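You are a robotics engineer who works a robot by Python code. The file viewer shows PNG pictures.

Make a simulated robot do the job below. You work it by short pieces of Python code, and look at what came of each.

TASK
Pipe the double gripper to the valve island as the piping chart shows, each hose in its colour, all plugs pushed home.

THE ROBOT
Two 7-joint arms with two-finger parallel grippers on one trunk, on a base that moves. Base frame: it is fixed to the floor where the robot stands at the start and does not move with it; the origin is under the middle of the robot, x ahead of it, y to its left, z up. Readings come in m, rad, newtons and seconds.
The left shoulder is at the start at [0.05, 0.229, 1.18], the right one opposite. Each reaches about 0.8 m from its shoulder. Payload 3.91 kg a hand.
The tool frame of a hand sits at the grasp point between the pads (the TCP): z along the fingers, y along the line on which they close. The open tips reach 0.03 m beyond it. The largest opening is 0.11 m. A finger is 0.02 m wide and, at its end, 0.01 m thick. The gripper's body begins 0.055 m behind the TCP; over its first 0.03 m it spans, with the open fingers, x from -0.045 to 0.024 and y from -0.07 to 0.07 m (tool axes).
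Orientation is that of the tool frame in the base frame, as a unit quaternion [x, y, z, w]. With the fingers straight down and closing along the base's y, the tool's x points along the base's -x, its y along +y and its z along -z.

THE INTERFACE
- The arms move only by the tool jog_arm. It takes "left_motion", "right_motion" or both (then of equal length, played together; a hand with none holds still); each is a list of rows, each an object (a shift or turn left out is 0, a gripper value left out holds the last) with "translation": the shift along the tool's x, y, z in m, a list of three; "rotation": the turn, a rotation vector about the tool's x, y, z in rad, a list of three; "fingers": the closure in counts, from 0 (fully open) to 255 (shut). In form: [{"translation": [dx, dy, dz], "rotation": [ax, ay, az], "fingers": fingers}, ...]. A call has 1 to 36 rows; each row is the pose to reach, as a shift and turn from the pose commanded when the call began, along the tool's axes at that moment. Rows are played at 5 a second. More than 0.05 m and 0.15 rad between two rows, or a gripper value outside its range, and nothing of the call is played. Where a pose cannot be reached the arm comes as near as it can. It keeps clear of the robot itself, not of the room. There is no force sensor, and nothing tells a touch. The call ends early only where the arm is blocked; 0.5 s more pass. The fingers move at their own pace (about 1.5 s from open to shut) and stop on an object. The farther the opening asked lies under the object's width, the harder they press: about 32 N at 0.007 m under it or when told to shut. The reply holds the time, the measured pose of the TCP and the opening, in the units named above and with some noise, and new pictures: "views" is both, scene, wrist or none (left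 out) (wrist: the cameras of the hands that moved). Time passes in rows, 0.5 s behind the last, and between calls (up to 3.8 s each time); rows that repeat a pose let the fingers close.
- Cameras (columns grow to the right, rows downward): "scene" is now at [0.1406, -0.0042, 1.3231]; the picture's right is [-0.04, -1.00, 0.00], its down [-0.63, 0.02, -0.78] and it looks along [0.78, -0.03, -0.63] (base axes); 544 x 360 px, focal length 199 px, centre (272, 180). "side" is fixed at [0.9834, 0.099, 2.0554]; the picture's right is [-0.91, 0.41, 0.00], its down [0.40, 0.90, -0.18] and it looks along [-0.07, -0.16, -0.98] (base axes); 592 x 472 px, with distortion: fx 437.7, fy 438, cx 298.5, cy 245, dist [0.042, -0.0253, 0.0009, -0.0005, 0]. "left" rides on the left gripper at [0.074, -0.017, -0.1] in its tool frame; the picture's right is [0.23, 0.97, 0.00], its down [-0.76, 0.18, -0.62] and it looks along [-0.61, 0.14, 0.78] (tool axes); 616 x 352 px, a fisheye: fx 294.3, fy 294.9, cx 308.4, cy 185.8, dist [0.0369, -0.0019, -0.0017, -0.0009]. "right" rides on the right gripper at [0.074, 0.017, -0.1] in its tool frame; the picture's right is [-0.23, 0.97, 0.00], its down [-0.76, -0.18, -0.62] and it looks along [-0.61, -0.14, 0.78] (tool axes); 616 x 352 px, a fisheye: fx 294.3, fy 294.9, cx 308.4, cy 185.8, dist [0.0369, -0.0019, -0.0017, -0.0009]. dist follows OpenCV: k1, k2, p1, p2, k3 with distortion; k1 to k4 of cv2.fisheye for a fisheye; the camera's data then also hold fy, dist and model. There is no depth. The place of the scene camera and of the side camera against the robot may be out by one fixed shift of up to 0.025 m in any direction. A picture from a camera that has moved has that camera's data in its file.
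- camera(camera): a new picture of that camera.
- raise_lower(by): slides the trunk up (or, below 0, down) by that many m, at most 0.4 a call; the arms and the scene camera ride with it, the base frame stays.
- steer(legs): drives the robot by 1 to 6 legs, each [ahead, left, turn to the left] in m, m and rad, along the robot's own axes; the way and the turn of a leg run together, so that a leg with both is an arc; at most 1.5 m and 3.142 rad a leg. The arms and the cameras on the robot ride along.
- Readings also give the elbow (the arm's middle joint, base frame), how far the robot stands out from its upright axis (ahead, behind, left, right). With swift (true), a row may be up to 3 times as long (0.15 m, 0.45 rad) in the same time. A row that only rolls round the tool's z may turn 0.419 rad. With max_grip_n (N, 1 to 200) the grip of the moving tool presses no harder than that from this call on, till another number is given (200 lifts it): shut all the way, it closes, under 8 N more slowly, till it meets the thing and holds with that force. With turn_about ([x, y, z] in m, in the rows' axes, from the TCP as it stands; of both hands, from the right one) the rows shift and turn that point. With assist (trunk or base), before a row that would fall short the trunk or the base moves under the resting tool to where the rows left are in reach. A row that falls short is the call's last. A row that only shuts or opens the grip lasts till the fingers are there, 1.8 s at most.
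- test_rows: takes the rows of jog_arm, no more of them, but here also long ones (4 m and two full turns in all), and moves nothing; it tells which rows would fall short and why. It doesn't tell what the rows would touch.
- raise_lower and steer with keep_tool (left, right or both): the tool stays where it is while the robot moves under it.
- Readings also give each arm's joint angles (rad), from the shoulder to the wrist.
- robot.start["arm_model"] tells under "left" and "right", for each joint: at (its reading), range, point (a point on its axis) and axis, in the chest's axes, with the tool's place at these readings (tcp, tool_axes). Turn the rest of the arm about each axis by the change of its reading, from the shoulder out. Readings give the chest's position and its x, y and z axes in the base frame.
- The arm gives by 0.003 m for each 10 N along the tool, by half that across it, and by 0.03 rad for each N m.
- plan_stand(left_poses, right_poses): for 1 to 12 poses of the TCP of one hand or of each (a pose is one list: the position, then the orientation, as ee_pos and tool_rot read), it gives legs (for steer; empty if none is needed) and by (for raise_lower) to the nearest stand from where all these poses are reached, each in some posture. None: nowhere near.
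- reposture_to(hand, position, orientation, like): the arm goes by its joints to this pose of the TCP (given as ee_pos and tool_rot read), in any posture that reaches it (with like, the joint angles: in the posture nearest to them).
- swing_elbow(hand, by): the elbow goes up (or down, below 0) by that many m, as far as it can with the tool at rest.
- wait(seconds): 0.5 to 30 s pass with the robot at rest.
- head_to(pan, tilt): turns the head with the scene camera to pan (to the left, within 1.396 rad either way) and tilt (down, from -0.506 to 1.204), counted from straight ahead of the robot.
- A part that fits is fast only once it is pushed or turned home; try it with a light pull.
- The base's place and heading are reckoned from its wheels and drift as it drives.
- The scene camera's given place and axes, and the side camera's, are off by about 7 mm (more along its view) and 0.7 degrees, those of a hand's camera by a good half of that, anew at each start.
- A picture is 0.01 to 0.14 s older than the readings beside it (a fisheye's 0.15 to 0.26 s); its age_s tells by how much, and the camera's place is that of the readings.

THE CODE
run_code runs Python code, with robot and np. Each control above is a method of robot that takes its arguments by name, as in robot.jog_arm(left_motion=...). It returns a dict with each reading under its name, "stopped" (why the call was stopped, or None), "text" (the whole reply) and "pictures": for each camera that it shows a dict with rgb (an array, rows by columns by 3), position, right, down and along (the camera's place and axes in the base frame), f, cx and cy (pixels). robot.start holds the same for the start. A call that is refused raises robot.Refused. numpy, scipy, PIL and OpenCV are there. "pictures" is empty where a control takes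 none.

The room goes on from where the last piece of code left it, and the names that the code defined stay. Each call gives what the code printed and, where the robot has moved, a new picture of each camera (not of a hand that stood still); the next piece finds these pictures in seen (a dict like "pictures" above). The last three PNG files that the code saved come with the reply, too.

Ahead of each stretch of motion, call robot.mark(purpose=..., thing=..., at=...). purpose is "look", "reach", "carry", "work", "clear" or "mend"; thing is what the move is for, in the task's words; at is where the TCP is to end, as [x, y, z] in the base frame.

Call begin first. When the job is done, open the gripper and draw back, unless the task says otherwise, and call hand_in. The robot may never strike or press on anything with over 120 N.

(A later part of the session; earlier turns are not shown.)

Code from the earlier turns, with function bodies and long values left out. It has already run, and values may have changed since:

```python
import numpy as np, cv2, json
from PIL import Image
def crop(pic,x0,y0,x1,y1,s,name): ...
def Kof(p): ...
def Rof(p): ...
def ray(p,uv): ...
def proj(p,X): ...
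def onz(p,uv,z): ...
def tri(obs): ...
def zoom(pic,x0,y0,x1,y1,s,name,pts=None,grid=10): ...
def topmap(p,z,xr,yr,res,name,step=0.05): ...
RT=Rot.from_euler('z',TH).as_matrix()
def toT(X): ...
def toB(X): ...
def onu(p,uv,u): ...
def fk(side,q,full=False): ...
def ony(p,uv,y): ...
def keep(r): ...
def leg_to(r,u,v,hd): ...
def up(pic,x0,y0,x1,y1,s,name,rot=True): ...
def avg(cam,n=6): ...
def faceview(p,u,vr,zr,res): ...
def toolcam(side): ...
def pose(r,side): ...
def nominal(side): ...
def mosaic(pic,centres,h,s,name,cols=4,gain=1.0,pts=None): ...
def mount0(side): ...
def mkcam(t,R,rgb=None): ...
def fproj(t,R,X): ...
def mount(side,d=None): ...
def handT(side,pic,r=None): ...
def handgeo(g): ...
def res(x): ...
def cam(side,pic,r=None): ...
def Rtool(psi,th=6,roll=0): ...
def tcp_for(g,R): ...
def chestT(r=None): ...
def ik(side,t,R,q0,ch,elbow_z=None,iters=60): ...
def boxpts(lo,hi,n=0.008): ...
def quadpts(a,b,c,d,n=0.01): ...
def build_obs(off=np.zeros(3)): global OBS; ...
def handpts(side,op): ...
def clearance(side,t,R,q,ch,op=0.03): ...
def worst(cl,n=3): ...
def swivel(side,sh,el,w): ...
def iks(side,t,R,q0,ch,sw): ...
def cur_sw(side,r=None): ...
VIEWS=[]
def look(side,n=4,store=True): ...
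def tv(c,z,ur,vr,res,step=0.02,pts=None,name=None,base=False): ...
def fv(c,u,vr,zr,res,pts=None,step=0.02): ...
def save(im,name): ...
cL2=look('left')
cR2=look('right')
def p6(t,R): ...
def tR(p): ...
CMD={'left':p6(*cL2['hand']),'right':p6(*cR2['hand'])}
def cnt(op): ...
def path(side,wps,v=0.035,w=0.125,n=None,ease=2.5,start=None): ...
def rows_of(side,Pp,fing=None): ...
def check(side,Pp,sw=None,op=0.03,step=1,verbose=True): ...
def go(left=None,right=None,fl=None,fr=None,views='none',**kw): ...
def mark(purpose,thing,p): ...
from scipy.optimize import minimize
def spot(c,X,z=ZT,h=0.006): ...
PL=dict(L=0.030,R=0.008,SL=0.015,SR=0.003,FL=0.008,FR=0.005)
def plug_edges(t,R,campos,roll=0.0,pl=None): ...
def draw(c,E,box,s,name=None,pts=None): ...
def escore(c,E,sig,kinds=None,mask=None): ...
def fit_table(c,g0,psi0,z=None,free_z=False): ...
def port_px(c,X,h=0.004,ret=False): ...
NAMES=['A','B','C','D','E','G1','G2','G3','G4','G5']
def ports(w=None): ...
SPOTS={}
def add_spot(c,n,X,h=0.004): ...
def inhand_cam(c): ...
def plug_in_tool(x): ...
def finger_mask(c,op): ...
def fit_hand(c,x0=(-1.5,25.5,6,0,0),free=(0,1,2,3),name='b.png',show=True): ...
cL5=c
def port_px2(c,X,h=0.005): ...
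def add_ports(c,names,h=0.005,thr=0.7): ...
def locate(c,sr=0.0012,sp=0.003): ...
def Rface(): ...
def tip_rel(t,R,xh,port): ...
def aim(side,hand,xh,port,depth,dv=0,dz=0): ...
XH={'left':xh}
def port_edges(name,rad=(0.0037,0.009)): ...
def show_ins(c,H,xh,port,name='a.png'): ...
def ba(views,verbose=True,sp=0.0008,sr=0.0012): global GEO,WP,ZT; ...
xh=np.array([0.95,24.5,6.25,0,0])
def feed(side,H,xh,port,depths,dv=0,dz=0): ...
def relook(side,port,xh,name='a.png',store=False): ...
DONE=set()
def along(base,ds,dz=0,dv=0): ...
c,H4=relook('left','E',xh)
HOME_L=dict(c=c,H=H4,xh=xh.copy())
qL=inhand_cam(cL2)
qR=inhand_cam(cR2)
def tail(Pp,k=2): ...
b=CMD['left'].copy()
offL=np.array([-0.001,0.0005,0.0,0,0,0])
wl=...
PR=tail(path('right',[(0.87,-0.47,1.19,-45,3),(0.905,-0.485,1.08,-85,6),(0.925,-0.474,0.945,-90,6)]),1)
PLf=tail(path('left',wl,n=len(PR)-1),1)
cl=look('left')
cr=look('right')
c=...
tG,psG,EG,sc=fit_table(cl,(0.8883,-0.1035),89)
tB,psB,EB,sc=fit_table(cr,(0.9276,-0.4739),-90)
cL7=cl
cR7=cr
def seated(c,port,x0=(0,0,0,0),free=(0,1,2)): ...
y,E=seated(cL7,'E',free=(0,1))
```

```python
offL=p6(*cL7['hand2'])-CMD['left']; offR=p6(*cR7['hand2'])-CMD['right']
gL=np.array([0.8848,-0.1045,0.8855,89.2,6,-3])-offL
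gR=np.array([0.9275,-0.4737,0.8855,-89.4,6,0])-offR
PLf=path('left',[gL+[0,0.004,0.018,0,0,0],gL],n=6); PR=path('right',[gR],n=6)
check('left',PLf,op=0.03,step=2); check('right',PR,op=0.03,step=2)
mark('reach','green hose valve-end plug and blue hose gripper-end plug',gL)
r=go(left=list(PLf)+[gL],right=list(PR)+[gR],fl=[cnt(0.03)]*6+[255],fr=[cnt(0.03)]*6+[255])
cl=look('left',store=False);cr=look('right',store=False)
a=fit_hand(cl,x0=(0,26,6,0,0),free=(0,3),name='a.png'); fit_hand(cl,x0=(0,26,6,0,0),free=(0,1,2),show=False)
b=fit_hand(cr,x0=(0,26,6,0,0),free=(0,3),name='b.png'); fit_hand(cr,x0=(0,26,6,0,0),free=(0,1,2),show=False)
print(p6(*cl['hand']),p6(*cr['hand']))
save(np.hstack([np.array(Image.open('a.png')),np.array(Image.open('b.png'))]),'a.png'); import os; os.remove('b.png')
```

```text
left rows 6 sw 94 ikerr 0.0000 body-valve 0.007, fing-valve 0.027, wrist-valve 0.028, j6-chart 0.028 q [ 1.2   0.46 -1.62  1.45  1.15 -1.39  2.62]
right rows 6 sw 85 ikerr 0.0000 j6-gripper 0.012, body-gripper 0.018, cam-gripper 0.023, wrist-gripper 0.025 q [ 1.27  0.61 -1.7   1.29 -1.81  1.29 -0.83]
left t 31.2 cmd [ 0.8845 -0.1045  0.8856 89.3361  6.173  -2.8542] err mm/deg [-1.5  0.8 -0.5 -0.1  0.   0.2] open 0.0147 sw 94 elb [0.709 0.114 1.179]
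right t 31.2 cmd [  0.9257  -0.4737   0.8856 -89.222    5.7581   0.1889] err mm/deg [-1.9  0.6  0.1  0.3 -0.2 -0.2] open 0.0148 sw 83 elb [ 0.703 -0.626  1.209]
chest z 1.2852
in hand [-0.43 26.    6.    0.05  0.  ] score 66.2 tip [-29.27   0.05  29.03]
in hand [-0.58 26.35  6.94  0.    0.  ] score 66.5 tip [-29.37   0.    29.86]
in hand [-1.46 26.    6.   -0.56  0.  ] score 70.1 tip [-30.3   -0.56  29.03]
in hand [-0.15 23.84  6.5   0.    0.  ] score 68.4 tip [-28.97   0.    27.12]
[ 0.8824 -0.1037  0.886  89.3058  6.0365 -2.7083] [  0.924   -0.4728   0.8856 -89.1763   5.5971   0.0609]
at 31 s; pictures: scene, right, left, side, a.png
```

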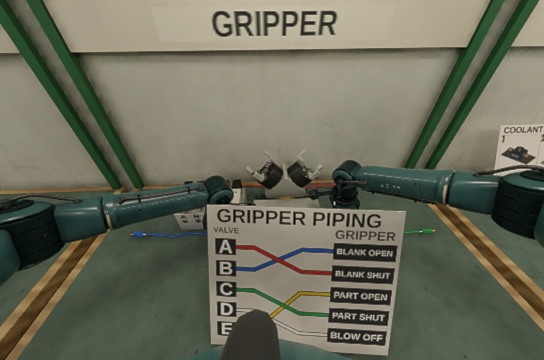

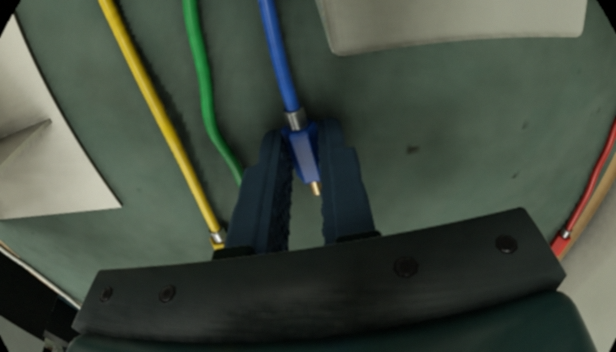

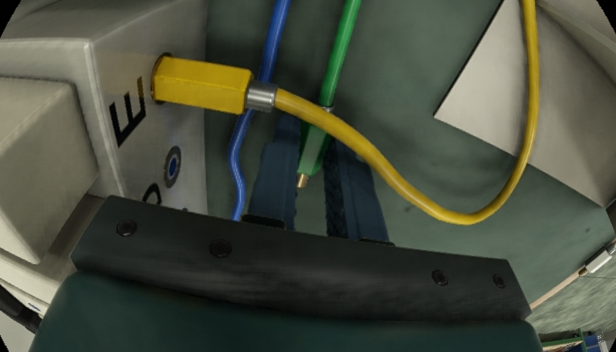

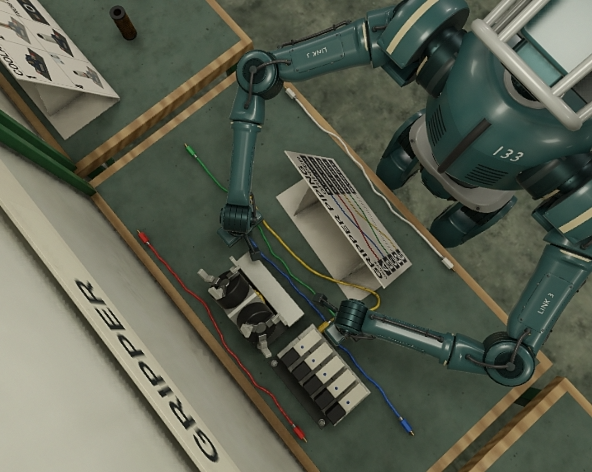

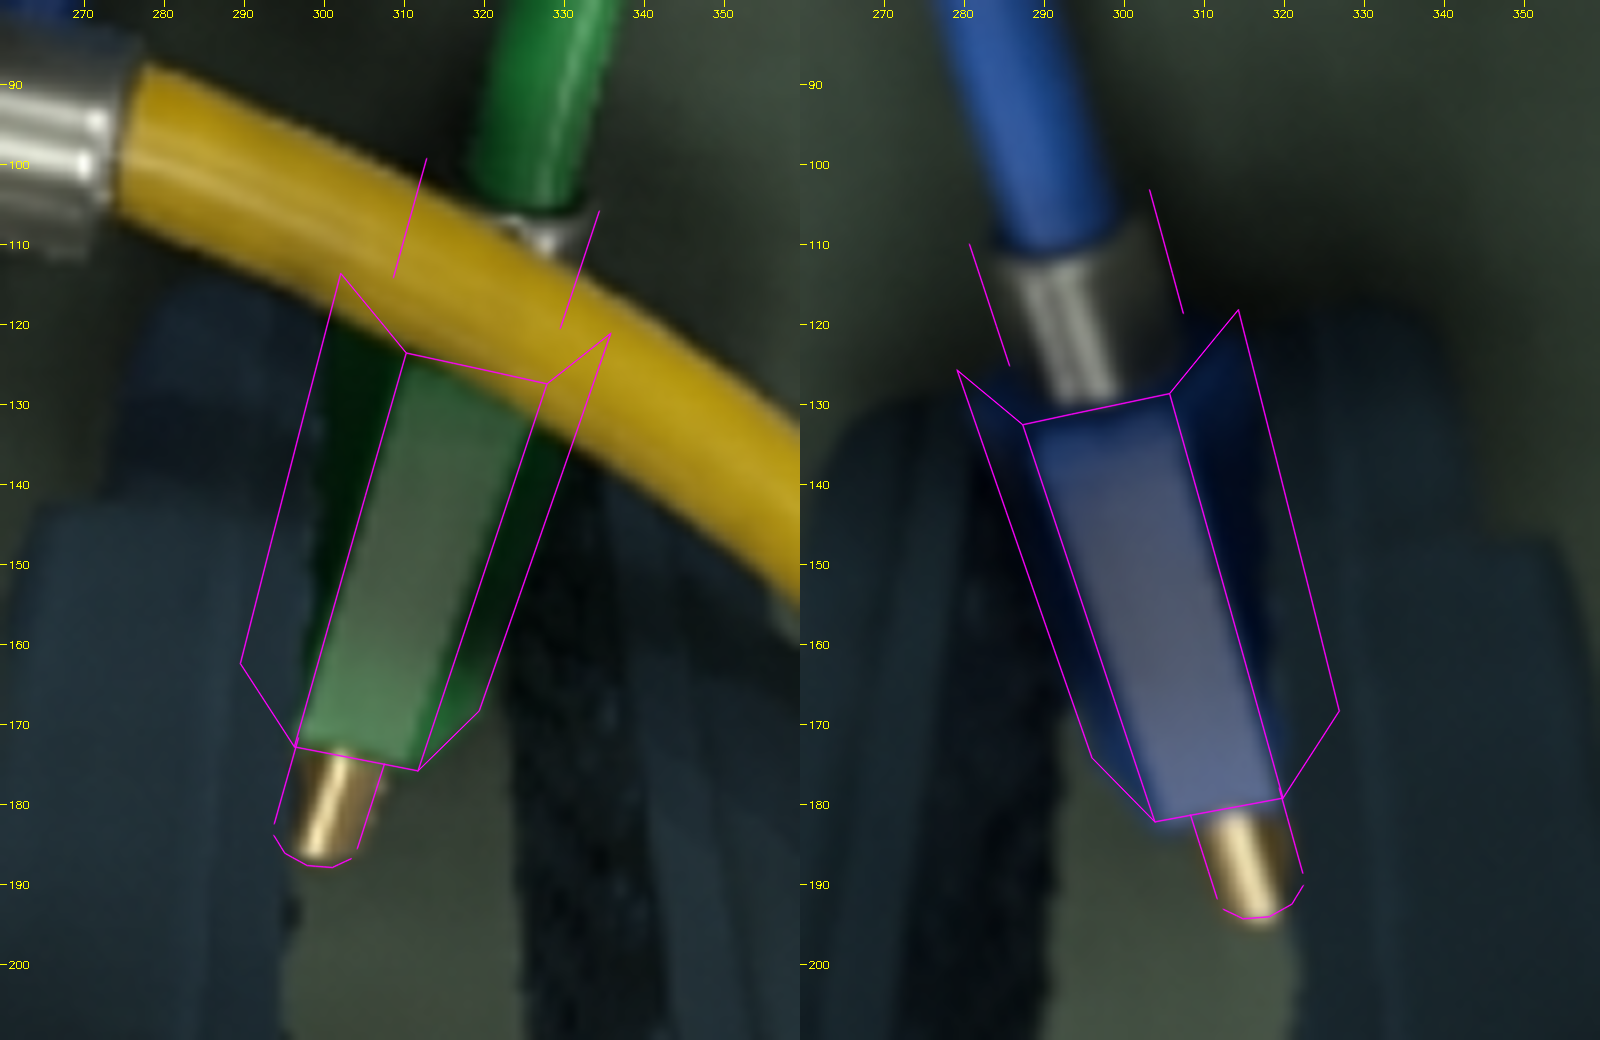

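```python
XH['left']=np.array([-0.6,26.2,6.0,0.1,0]); XH['right']=fit_hand(cr,x0=(-1,25.8,6,0,0),free=(0,3),show=False)
PG=ports()
def nominal_aim(side,port,depth,off):
    tp,Rp=plug_in_tool(XH[side]); R=Rface()@Rp.T
    t=ports()[NAMES.index(port)]+Rface()@[depth,0,0]-R@(tp+Rp[:,0]*(0.015+PL['SL']))
    return p6(t,R)-off
offL=np.array([-0.0012,0.0005,0,0,-0.25,0]); offR=np.zeros(6)
tl=nominal_aim('left','C',-0.006,offL); tr=nominal_aim('right','G1',-0.007,offR); print(tl,tr)
mark('carry','blue hose to BLANK OPEN, green hose to valve port C',tr)
r=keep(robot.swing_elbow(hand='right',by=0.08)); t,R=pose(r,'right'); print(r['t'],r['stopped'],cur_sw('right'),toT(r['right_elbow']),np.round((p6(toT(t),RT.T@R)-CMD['right'])*[1e3,1e3,1e3,1,1,1],1),r['right_joint angles'])
PR=path('right',[(0.918,-0.468,0.92,-86,6),(0.895,-0.43,0.952,-58,6),(0.892,-0.36,0.955,-20,6),(0.895,-0.27,0.945,0,6),tr+[-0.005,-0.008,0.004,0,0,0],tr],v=0.024,w=0.11)
PLf=path('left',[(0.874,-0.078,0.895,85,6,-2),(0.866,-0.04,0.917,52,6),(0.884,-0.052,0.925,12,6),tl],n=len(PR)-4)
check('left',PLf,op=0.016); check('right',PR,op=0.016);check('right',PR,op=0.016,sw=75,step=2)
PR=tail(PR,2);PLf=np.array(list(PLf)+[PLf[-1]]*(len(PR)-len(PLf)))
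print(robot.test_rows(left_motion=rows_of('left',PLf),right_motion=rows_of('right',PR))['text'])
```

```text
in hand [-1.33 25.8   6.   -0.52  0.  ] score 70.0 tip [-30.17  -0.52  28.83]
[ 0.9042 -0.064   0.9213  0.4745  6.25    0.    ] [ 0.9026 -0.2228  0.9207  0.4745  6.      0.    ]
32.5 None 52.52298424125033 [ 0.7303 -0.5927  1.2854] [ 0.   1.6 -0.6 -0.  -0.  -0.2] [1.621, 0.469, -2.33, 1.29, -1.367, 0.951, -0.819]
left rows 17 sw 92 ikerr 0.0000 body-valve 0.009, fing-valve 0.024, wrist-valve 0.031, j6-chart 0.031 q [ 1.24  0.63 -1.57  1.54  1.22 -1.31  0.96]
right rows 21 sw 53 ikerr 0.0000 j6-gripper 0.013, body-gripper 0.018, cam-chart 0.024, fing-gripper 0.025 q [ 1.67 -0.03 -2.27  1.24 -1.31  0.91 -1.96]
right rows 21 sw 75 ikerr 0.0000 j6-gripper 0.013, body-gripper 0.019, cam-chart 0.025, fing-gripper 0.025 q [ 1.47  0.08 -1.94  1.24 -1.64  1.14 -1.93]
every row is in reach
at 33 s; pictures: scene, side
```

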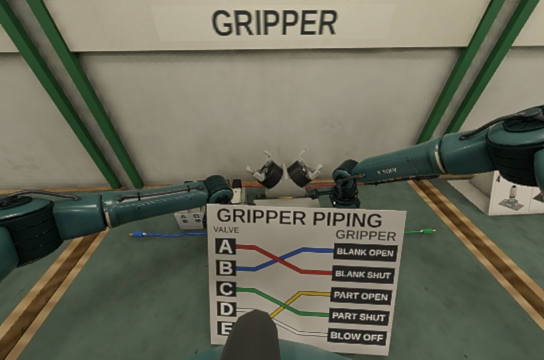

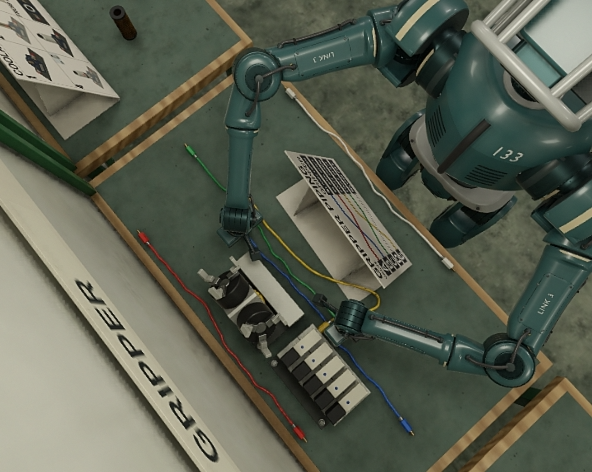

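```python
PLf=tail(path('left',[(0.874,-0.078,0.895,85,6,-2),(0.866,-0.04,0.917,52,6),(0.884,-0.052,0.925,12,6),tl],n=17),2)
PR=tail(path('right',[(0.918,-0.468,0.92,-86,6),(0.895,-0.43,0.952,-58,6),(0.892,-0.37,0.953,-22,6),(0.894,-0.303,0.945,0,6)],n=17),2)
r=go(left=PLf,right=PR)
cl,HL=relook('left','C',XH['left'],'a.png',store=True)
cr=look('right'); cr['stand']=1; cr['obs']={}; add_ports(cr,NAMES,0.005,0.8); HR=locate(cr)
save(fv(cr,0.941,(-0.42,-0.19),(0.89,0.96),0.00018,pts=ports()),'b.png')
def sidemap(name='c.png',z=0.89):
    p=robot.camera(camera='side')['pictures']['side']; save(tv(p,z,(0.52,1.2),(-0.86,0.36),0.0009,0.05,base=True),name); return p
sidemap();
```

```text
left t 36.4 cmd [ 0.9042 -0.064   0.9213  0.4745  6.25    0.    ] err mm/deg [-0.5  0.4 -0.1  0.2 -0.1  0.1] open 0.0147 sw 86 elb [0.698 0.161 1.22 ]
right t 36.4 cmd [ 0.894 -0.303  0.945  0.     6.     0.   ] err mm/deg [ 0.6 -0.1 -0.6  0.1 -0.   0.4] open 0.0148 sw 65 elb [ 0.751 -0.542  1.299]
chest z 1.2863
A [-1.   0.5] 0.94  | B [ 1.2 -5. ] 0.25 X | D [0.8 0.6] 0.92  | G1 [2.3 0.4] 0.94  | G2 [3.  0.3] 0.91  | 
located with ['A', 'D', 'G1', 'G2'] rms 0.06 px true-cmd [-1.16  0.21  0.86  0.23 -0.13  0.09]
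tip rel. to C (depth,left,up) mm [-5.96 -0.17  0.93] deg [0.23 0.12]
A [ 5.  -2.8] 0.27 X | B [5.  4.4] 0.23 X | C [-1.7  0.7] 0.49 X | D [-1.1  0.7] 0.84  | E [-1.   0.6] 0.58 X | G1 [-0.4  0.7] 0.94  | G2 [-0.1  0.7] 0.95  | G3 [0.3 3.7] 0.29 X | G4 [-3.9  3.5] 0.07 X | G5 [0.8 0.4] 0.91  | 
located with ['D', 'G1', 'G2', 'G5'] rms 0.09 px true-cmd [-0.08 -0.28  0.19 -0.14 -0.02  0.2 ]
at 39 s; pictures: scene, right, left, side, a.png, b.png, c.png
```

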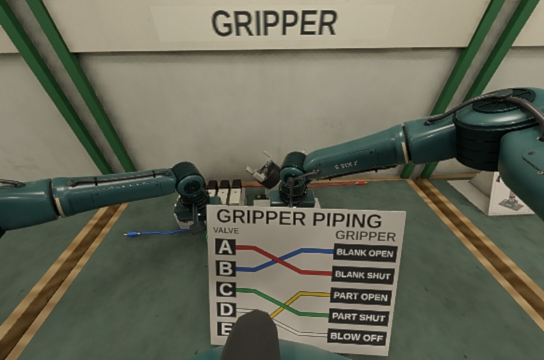

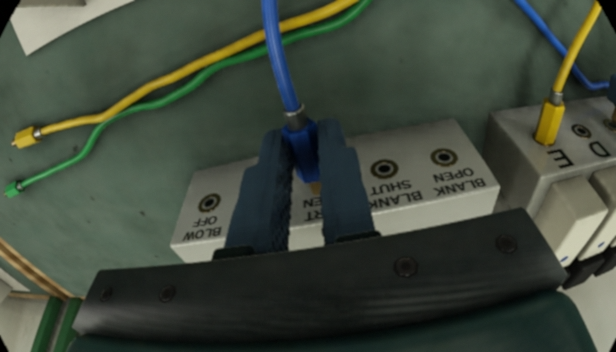

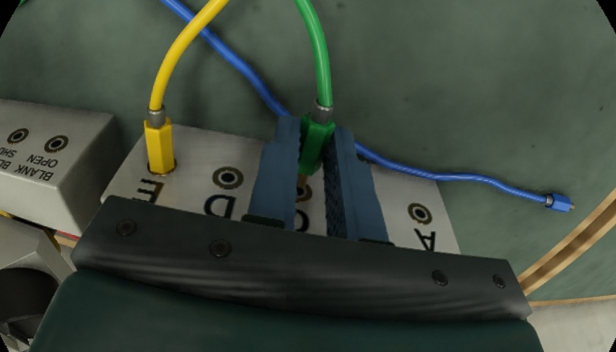

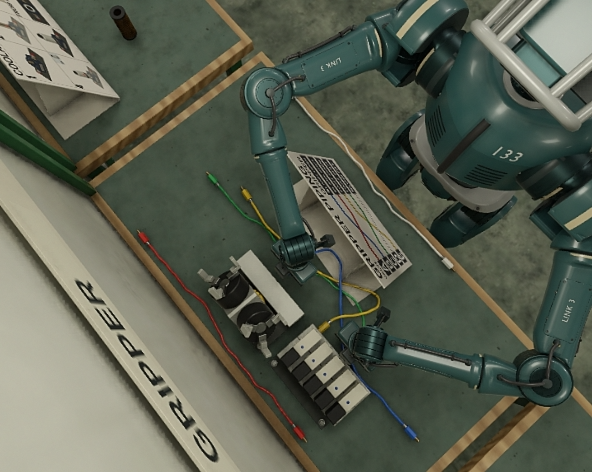

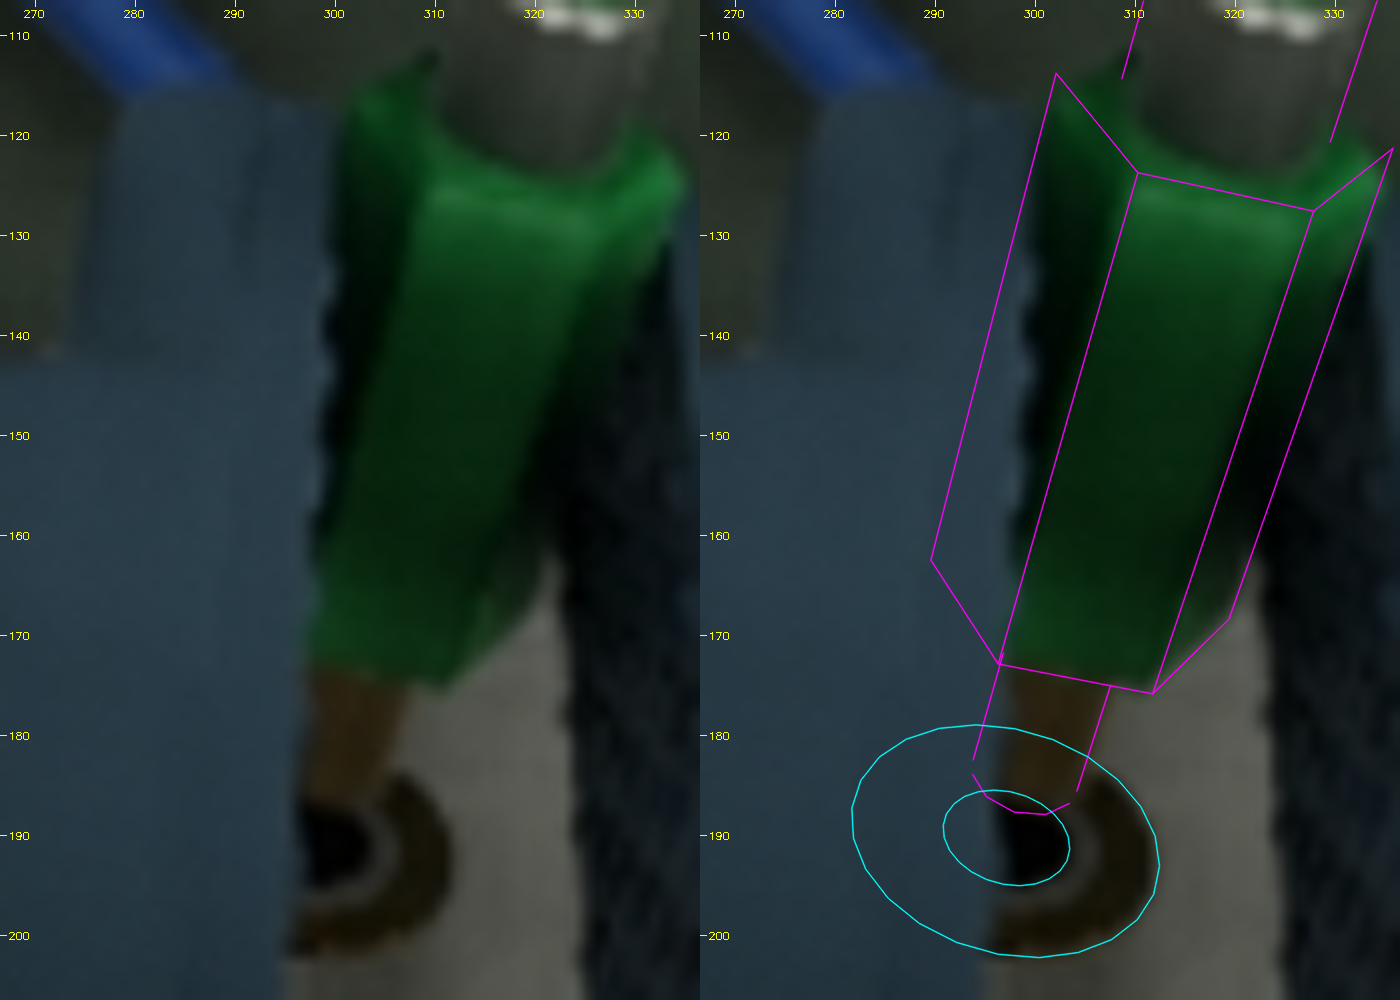

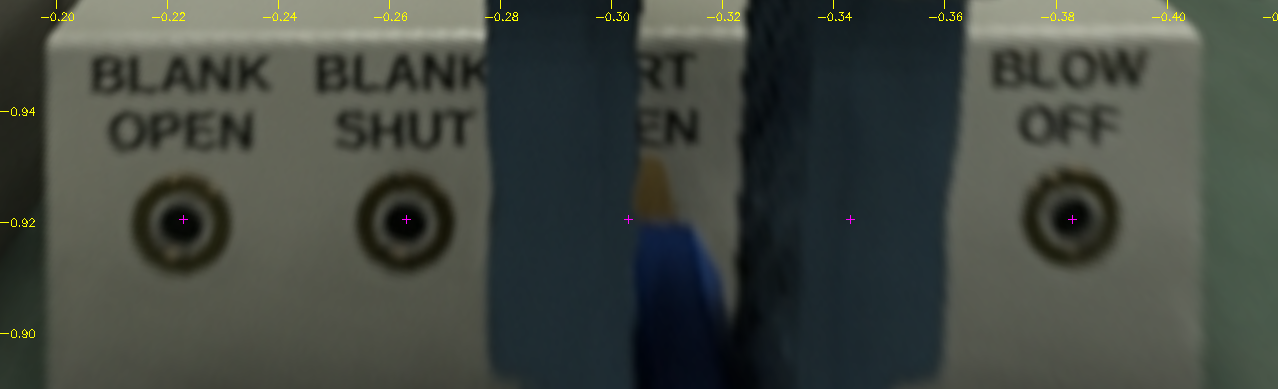

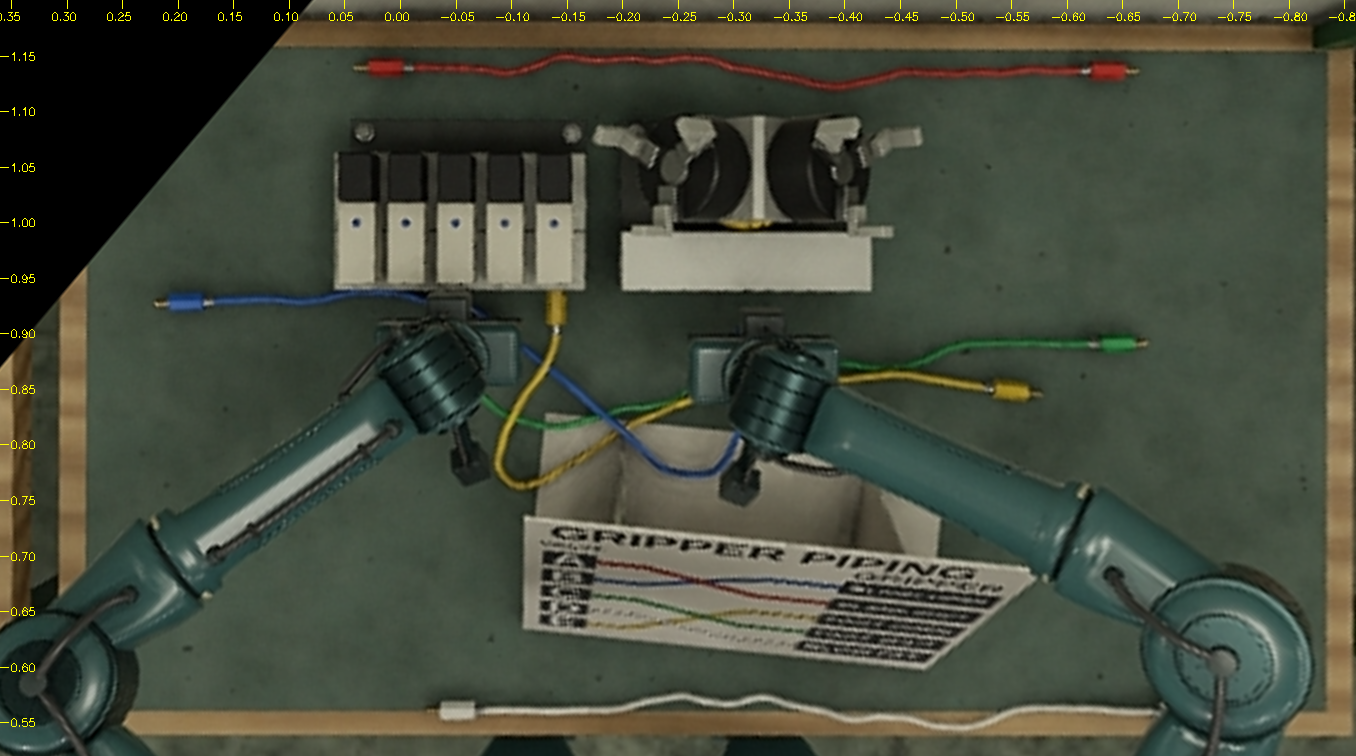

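```python
import time
HOME={'left':0.0134,'right':0.0134}
def ins_rows(side,H,port,start=None):
    xh=XH[side]; d0=tip_rel(*H,xh,port)[0][0] if start is None else start; h=HOME[side]
    ds=[d0+0.0008]+list(np.linspace(d0+0.003,h+0.003,max(3,int(round((h-d0)/0.0028))+1)))+[h+0.0045,h+0.0045,h+0.001,h-0.0015]
    return feed(side,H,xh,port,ds)
PLf=ins_rows('left',HL,'C')
tr=aim('right',HR,XH['right'],'G1',-0.006)
PR=path('right',[tr+[-0.008,-0.035,0.014,0,0,0],tr+[-0.003,-0.006,0.002,0,0,0],tr],n=len(PLf)-2)
check('right',PR,op=0.016,sw=75,step=2)
mark('work','green plug into valve port C',aim('left',HL,XH['left'],'C',0.0134))
r=go(left=PLf,right=PR)
time.sleep(0.6)
cl,HL=relook('left','C',XH['left'],'a.png')
cr,HR=relook('right','G1',XH['right'],'b.png',store=True)
```

```text
right rows 11 sw 75 ikerr 0.0000 cam-chart 0.025, fore-chart 0.026, fing-gripper 0.026, body-valve 0.029 q [ 1.47  0.08 -1.94  1.23 -1.65  1.14 -1.94]
left t 41.7 cmd [ 0.922  -0.0635  0.9204  0.2474  6.1256 -0.0873] err mm/deg [ 1.   1.  -0.4 -0.   0.2  0.1] open 0.0147 sw 86 elb [0.706 0.149 1.219]
right t 41.7 cmd [ 0.9037 -0.2225  0.9206  0.6144  6.0168 -0.2006] err mm/deg [ 1.  -0.2 -2.6 -0.2 -0.1  0.1] open 0.0148 sw 67 elb [ 0.761 -0.463  1.268]
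chest z 1.2862
A [-1.8  0.5] 0.93  | B [-1.1  0.5] 0.69 X | D [0.5 0.8] 0.91  | G1 [2.7 0.7] 0.84  | G2 [ 5.  -0.2] 0.25 X | 
located with ['A', 'D', 'G1'] rms 0.08 px true-cmd [0.24 0.1  1.21 0.01 0.19 0.12]
tip rel. to C (depth,left,up) mm [13.3  -0.23  0.51] deg [-0.22  0.32]
B [-1. -5.] 0.27 X | C [ 2.1 -4.5] 0.31 X | D [-2.1  0.7] 0.93  | G2 [-4.   3.5] 0.19 X | G3 [0.3 0.1] 0.93  | G4 [ 0.7 -0.1] 0.90  | G5 [ 1.2 -0.2] 0.86  | 
located with ['D', 'G3', 'G4', 'G5'] rms 0.07 px true-cmd [-0.74  0.09 -0.71 -0.1  -0.16  0.07]
tip rel. to G1 (depth,left,up) mm [-6.66  0.39 -0.97] deg [ 0.04 -0.14]
at 42 s; pictures: scene, right, left, side, a.png, b.png
```

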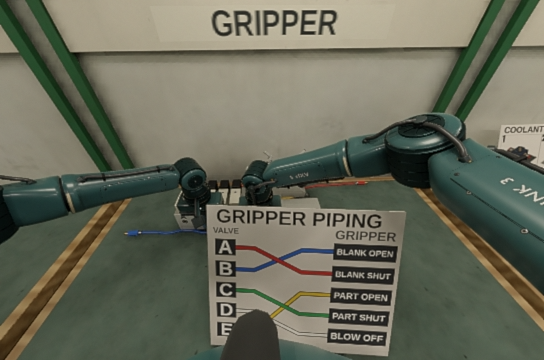

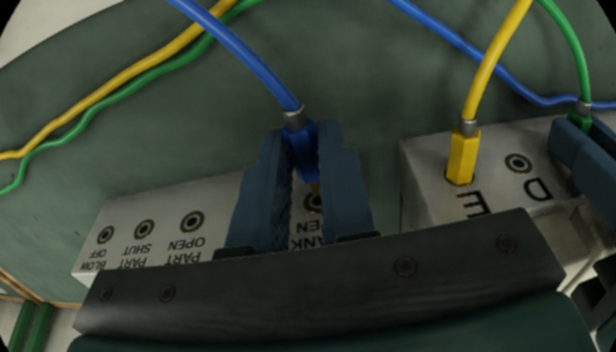

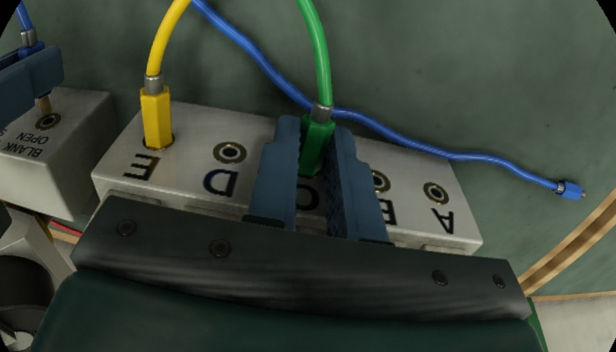

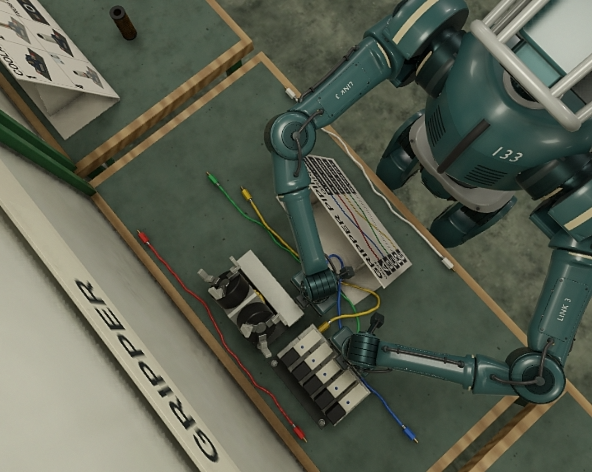

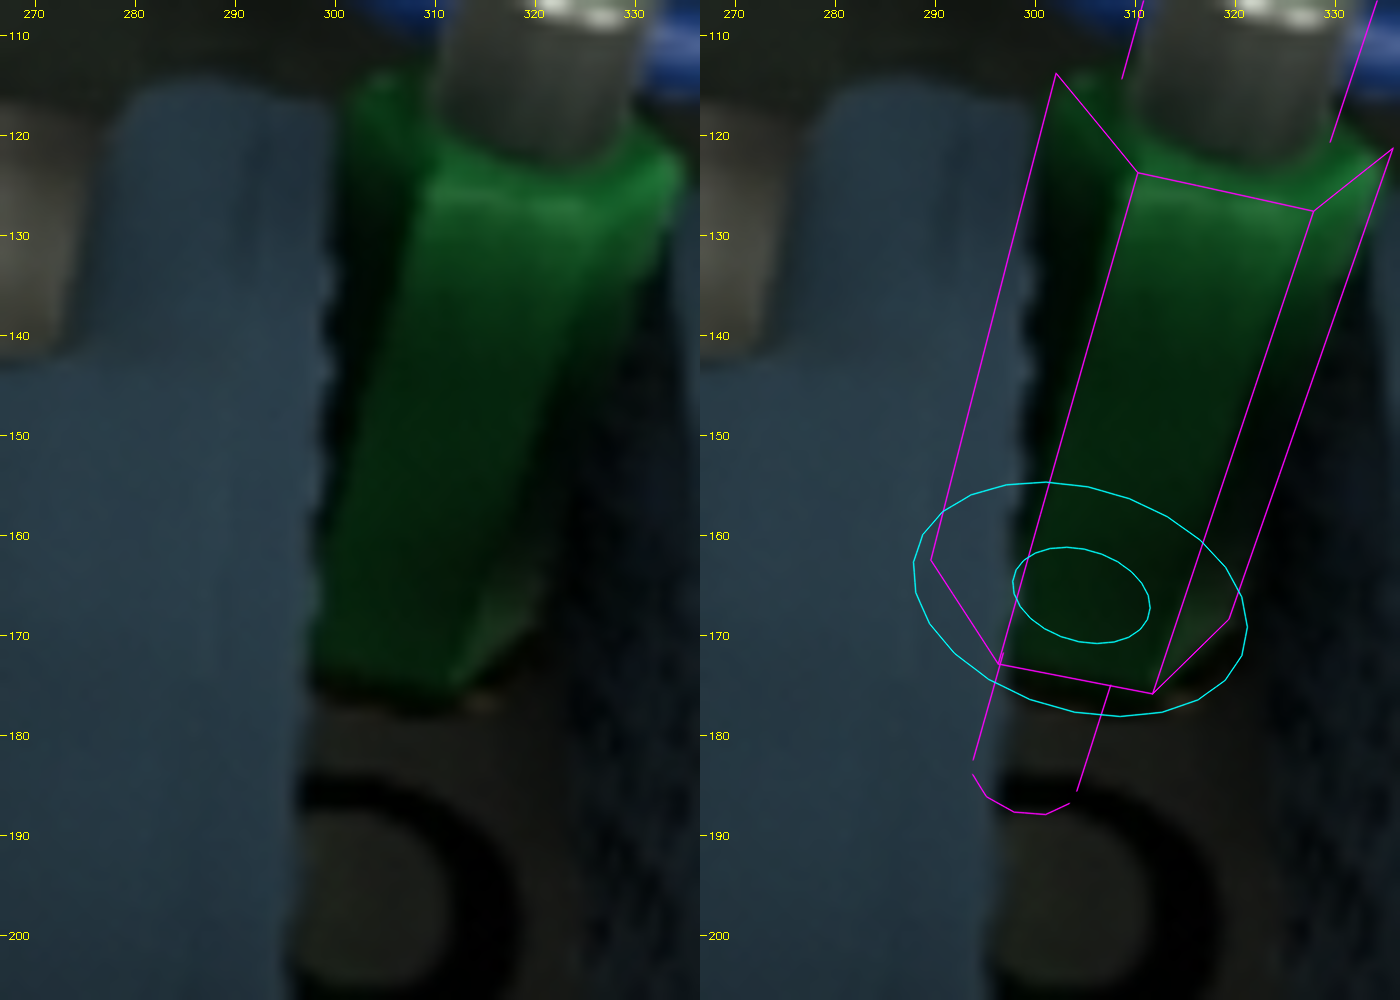

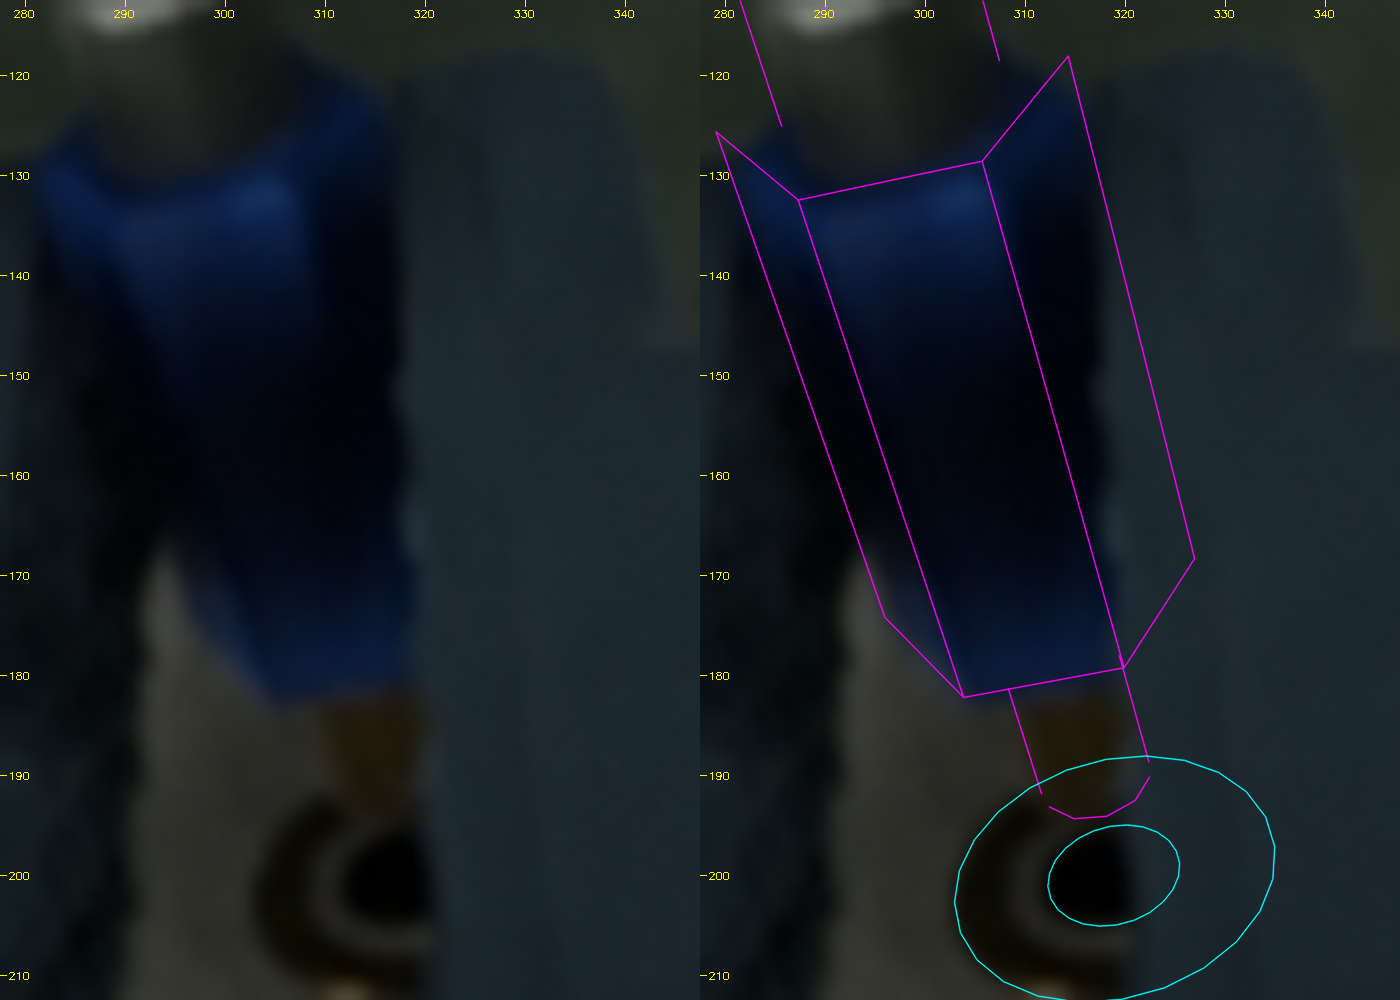

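```python
DONE.add('C')
t,R=HR; tp,Rp=plug_in_tool(XH['right'])
E=plug_edges(t+R@tp,R@Rp,cl['position'])+port_edges('G1')
save(np.hstack([draw(cl,[],(5,15,75,140),9),draw(cl,E,(5,15,75,140),9)]),'a.png')
save(fv(cr,0.941,(-0.42,-0.19),(0.89,0.96),0.00018,pts=ports()),'b.png')
```

```text
at 42 s; pictures: a.png, b.png
```

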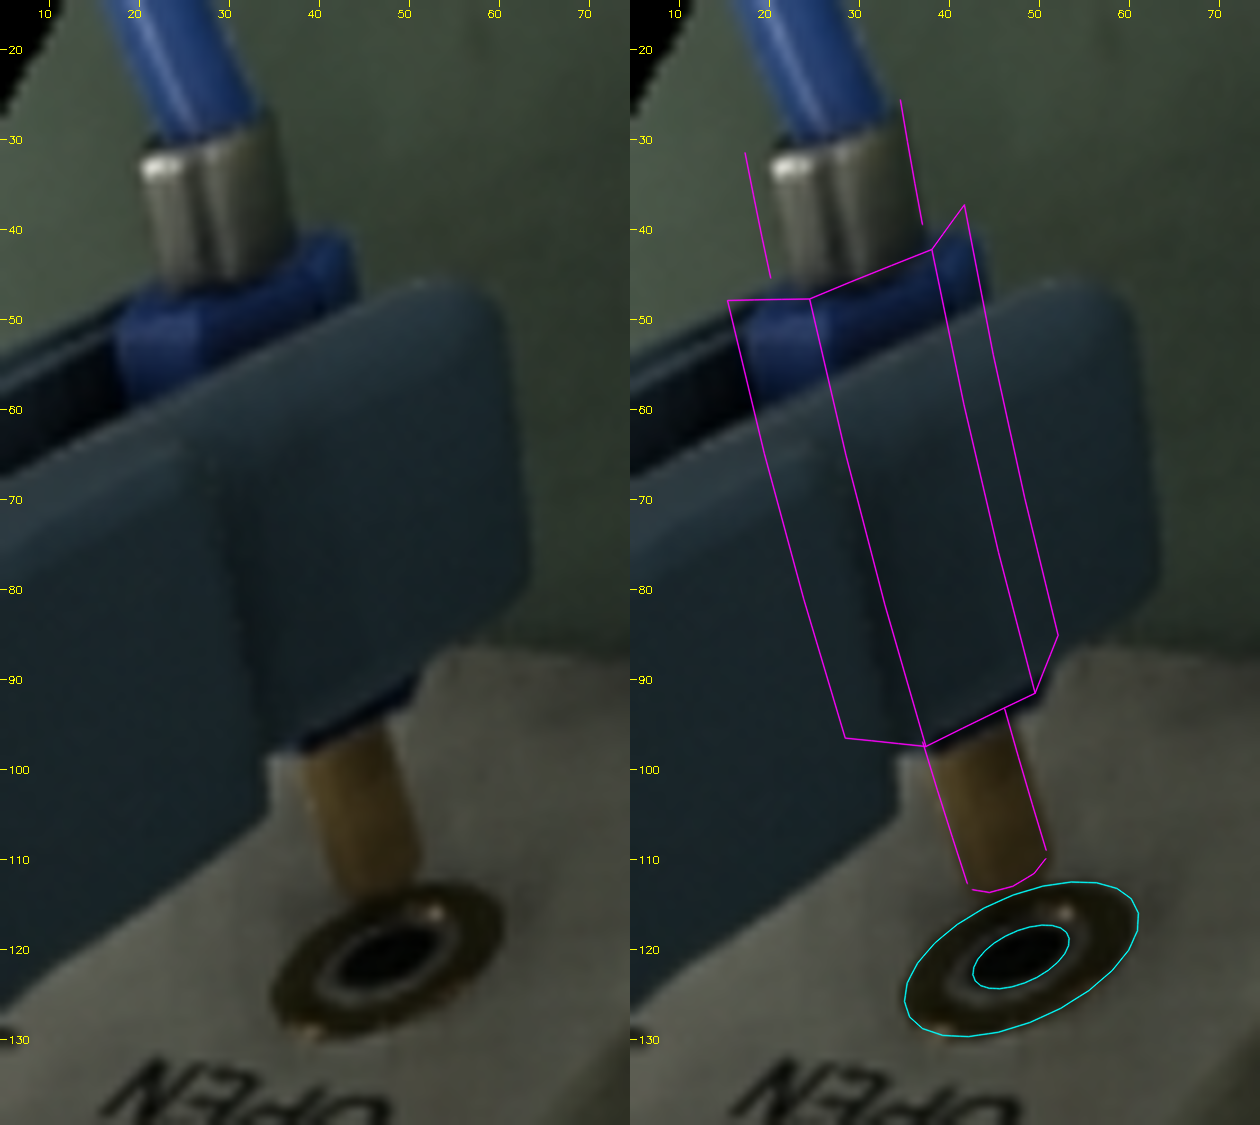

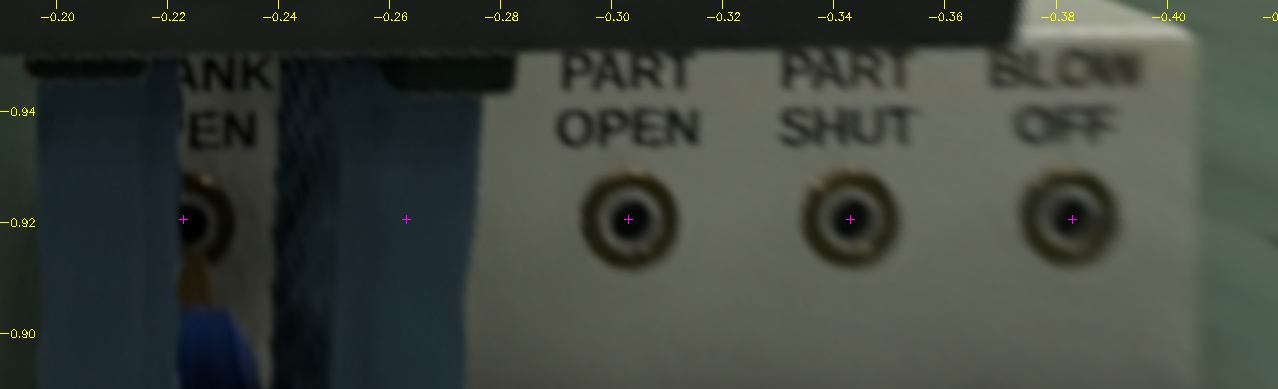

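```python
XH['right']=XH['right']+[-0.35,0.5,0,-0.06,0]
X=onz(cl,(570,189),0.886); print(X)
tB,psB,EB,sc=fit_table(cl,X[:2],90); print(tB,psB)
PR=ins_rows('right',HR,'G1')
b=CMD['left'].copy()+[0.0012,0,0,0,0,0]
hov=np.array([tB[0],tB[1]-0.0005,0.935,psB,6,0])
PLf=[b]*3+list(path('left',[b+[-0.004,0,0.03,0,0,0],(0.895,0.02,0.975,25,6),(0.915,0.14,0.965,75,6),hov],start=b))
check('left',np.array(PLf),op=0.03,step=2)
mark('work','blue plug into BLANK OPEN',aim('right',HR,XH['right'],'G1',0.0134))
r=go(left=PLf,right=PR,fl=cnt(0.030))
time.sleep(0.6)
cr,HR=relook('right','G1',XH['right'],'b.png')
cl=look('left',store=False)
tB,psB,EB,sc=fit_table(cl,tB[:2],psB); print(tB,psB,p6(*cl['hand'])-CMD['left'])
draw(cl,EB,(220,20,400,200),4,'a.png'); sidemap();
```

```text
[0.9263 0.1852 0.886 ]
[0.9274 0.183  0.8861] 93.65320989496473
left rows 20 sw 86 ikerr 0.0000 fing-valve 0.006, body-valve 0.015, wrist-valve 0.030, cam-chart 0.054 q [ 1.28  0.89 -1.54  1.16  1.38 -1.35  1.94]
left t 46.2 cmd [ 0.9274  0.1825  0.935  93.6532  6.      0.    ] err mm/deg [-0.7 -0.6 -1.5 -0.2  0.1 -0.1] open 0.0308 sw 83 elb [0.642 0.218 1.232]
right t 46.2 cmd [ 0.9219 -0.2227  0.9219  0.5736  6.1596 -0.0671] err mm/deg [ 1.5 -0.9 -2.1 -0.   0.3 -0.2] open 0.0148 sw 68 elb [ 0.759 -0.458  1.262]
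chest z 1.2864
B [-2.3 -0.1] 0.60 X | D [-2.2  0.4] 0.95  | G2 [-1.   0.5] 0.65 X | G3 [-0.4  0.6] 0.92  | G4 [0.2 0.6] 0.89  | G5 [0.8 0.6] 0.83  | 
located with ['D', 'G3', 'G4', 'G5'] rms 0.07 px true-cmd [ 0.49 -0.2  -0.94 -0.08  0.23 -0.12]
tip rel. to G1 (depth,left,up) mm [13.13 -0.29 -0.01] deg [0.02 0.39]
[0.9269 0.1843 0.8861] 96.81857922631099 [-0.0012 -0.0003 -0.0008  0.0133  0.1799 -0.146 ]
at 46 s; pictures: scene, right, left, side, b.png, a.png, c.png
```

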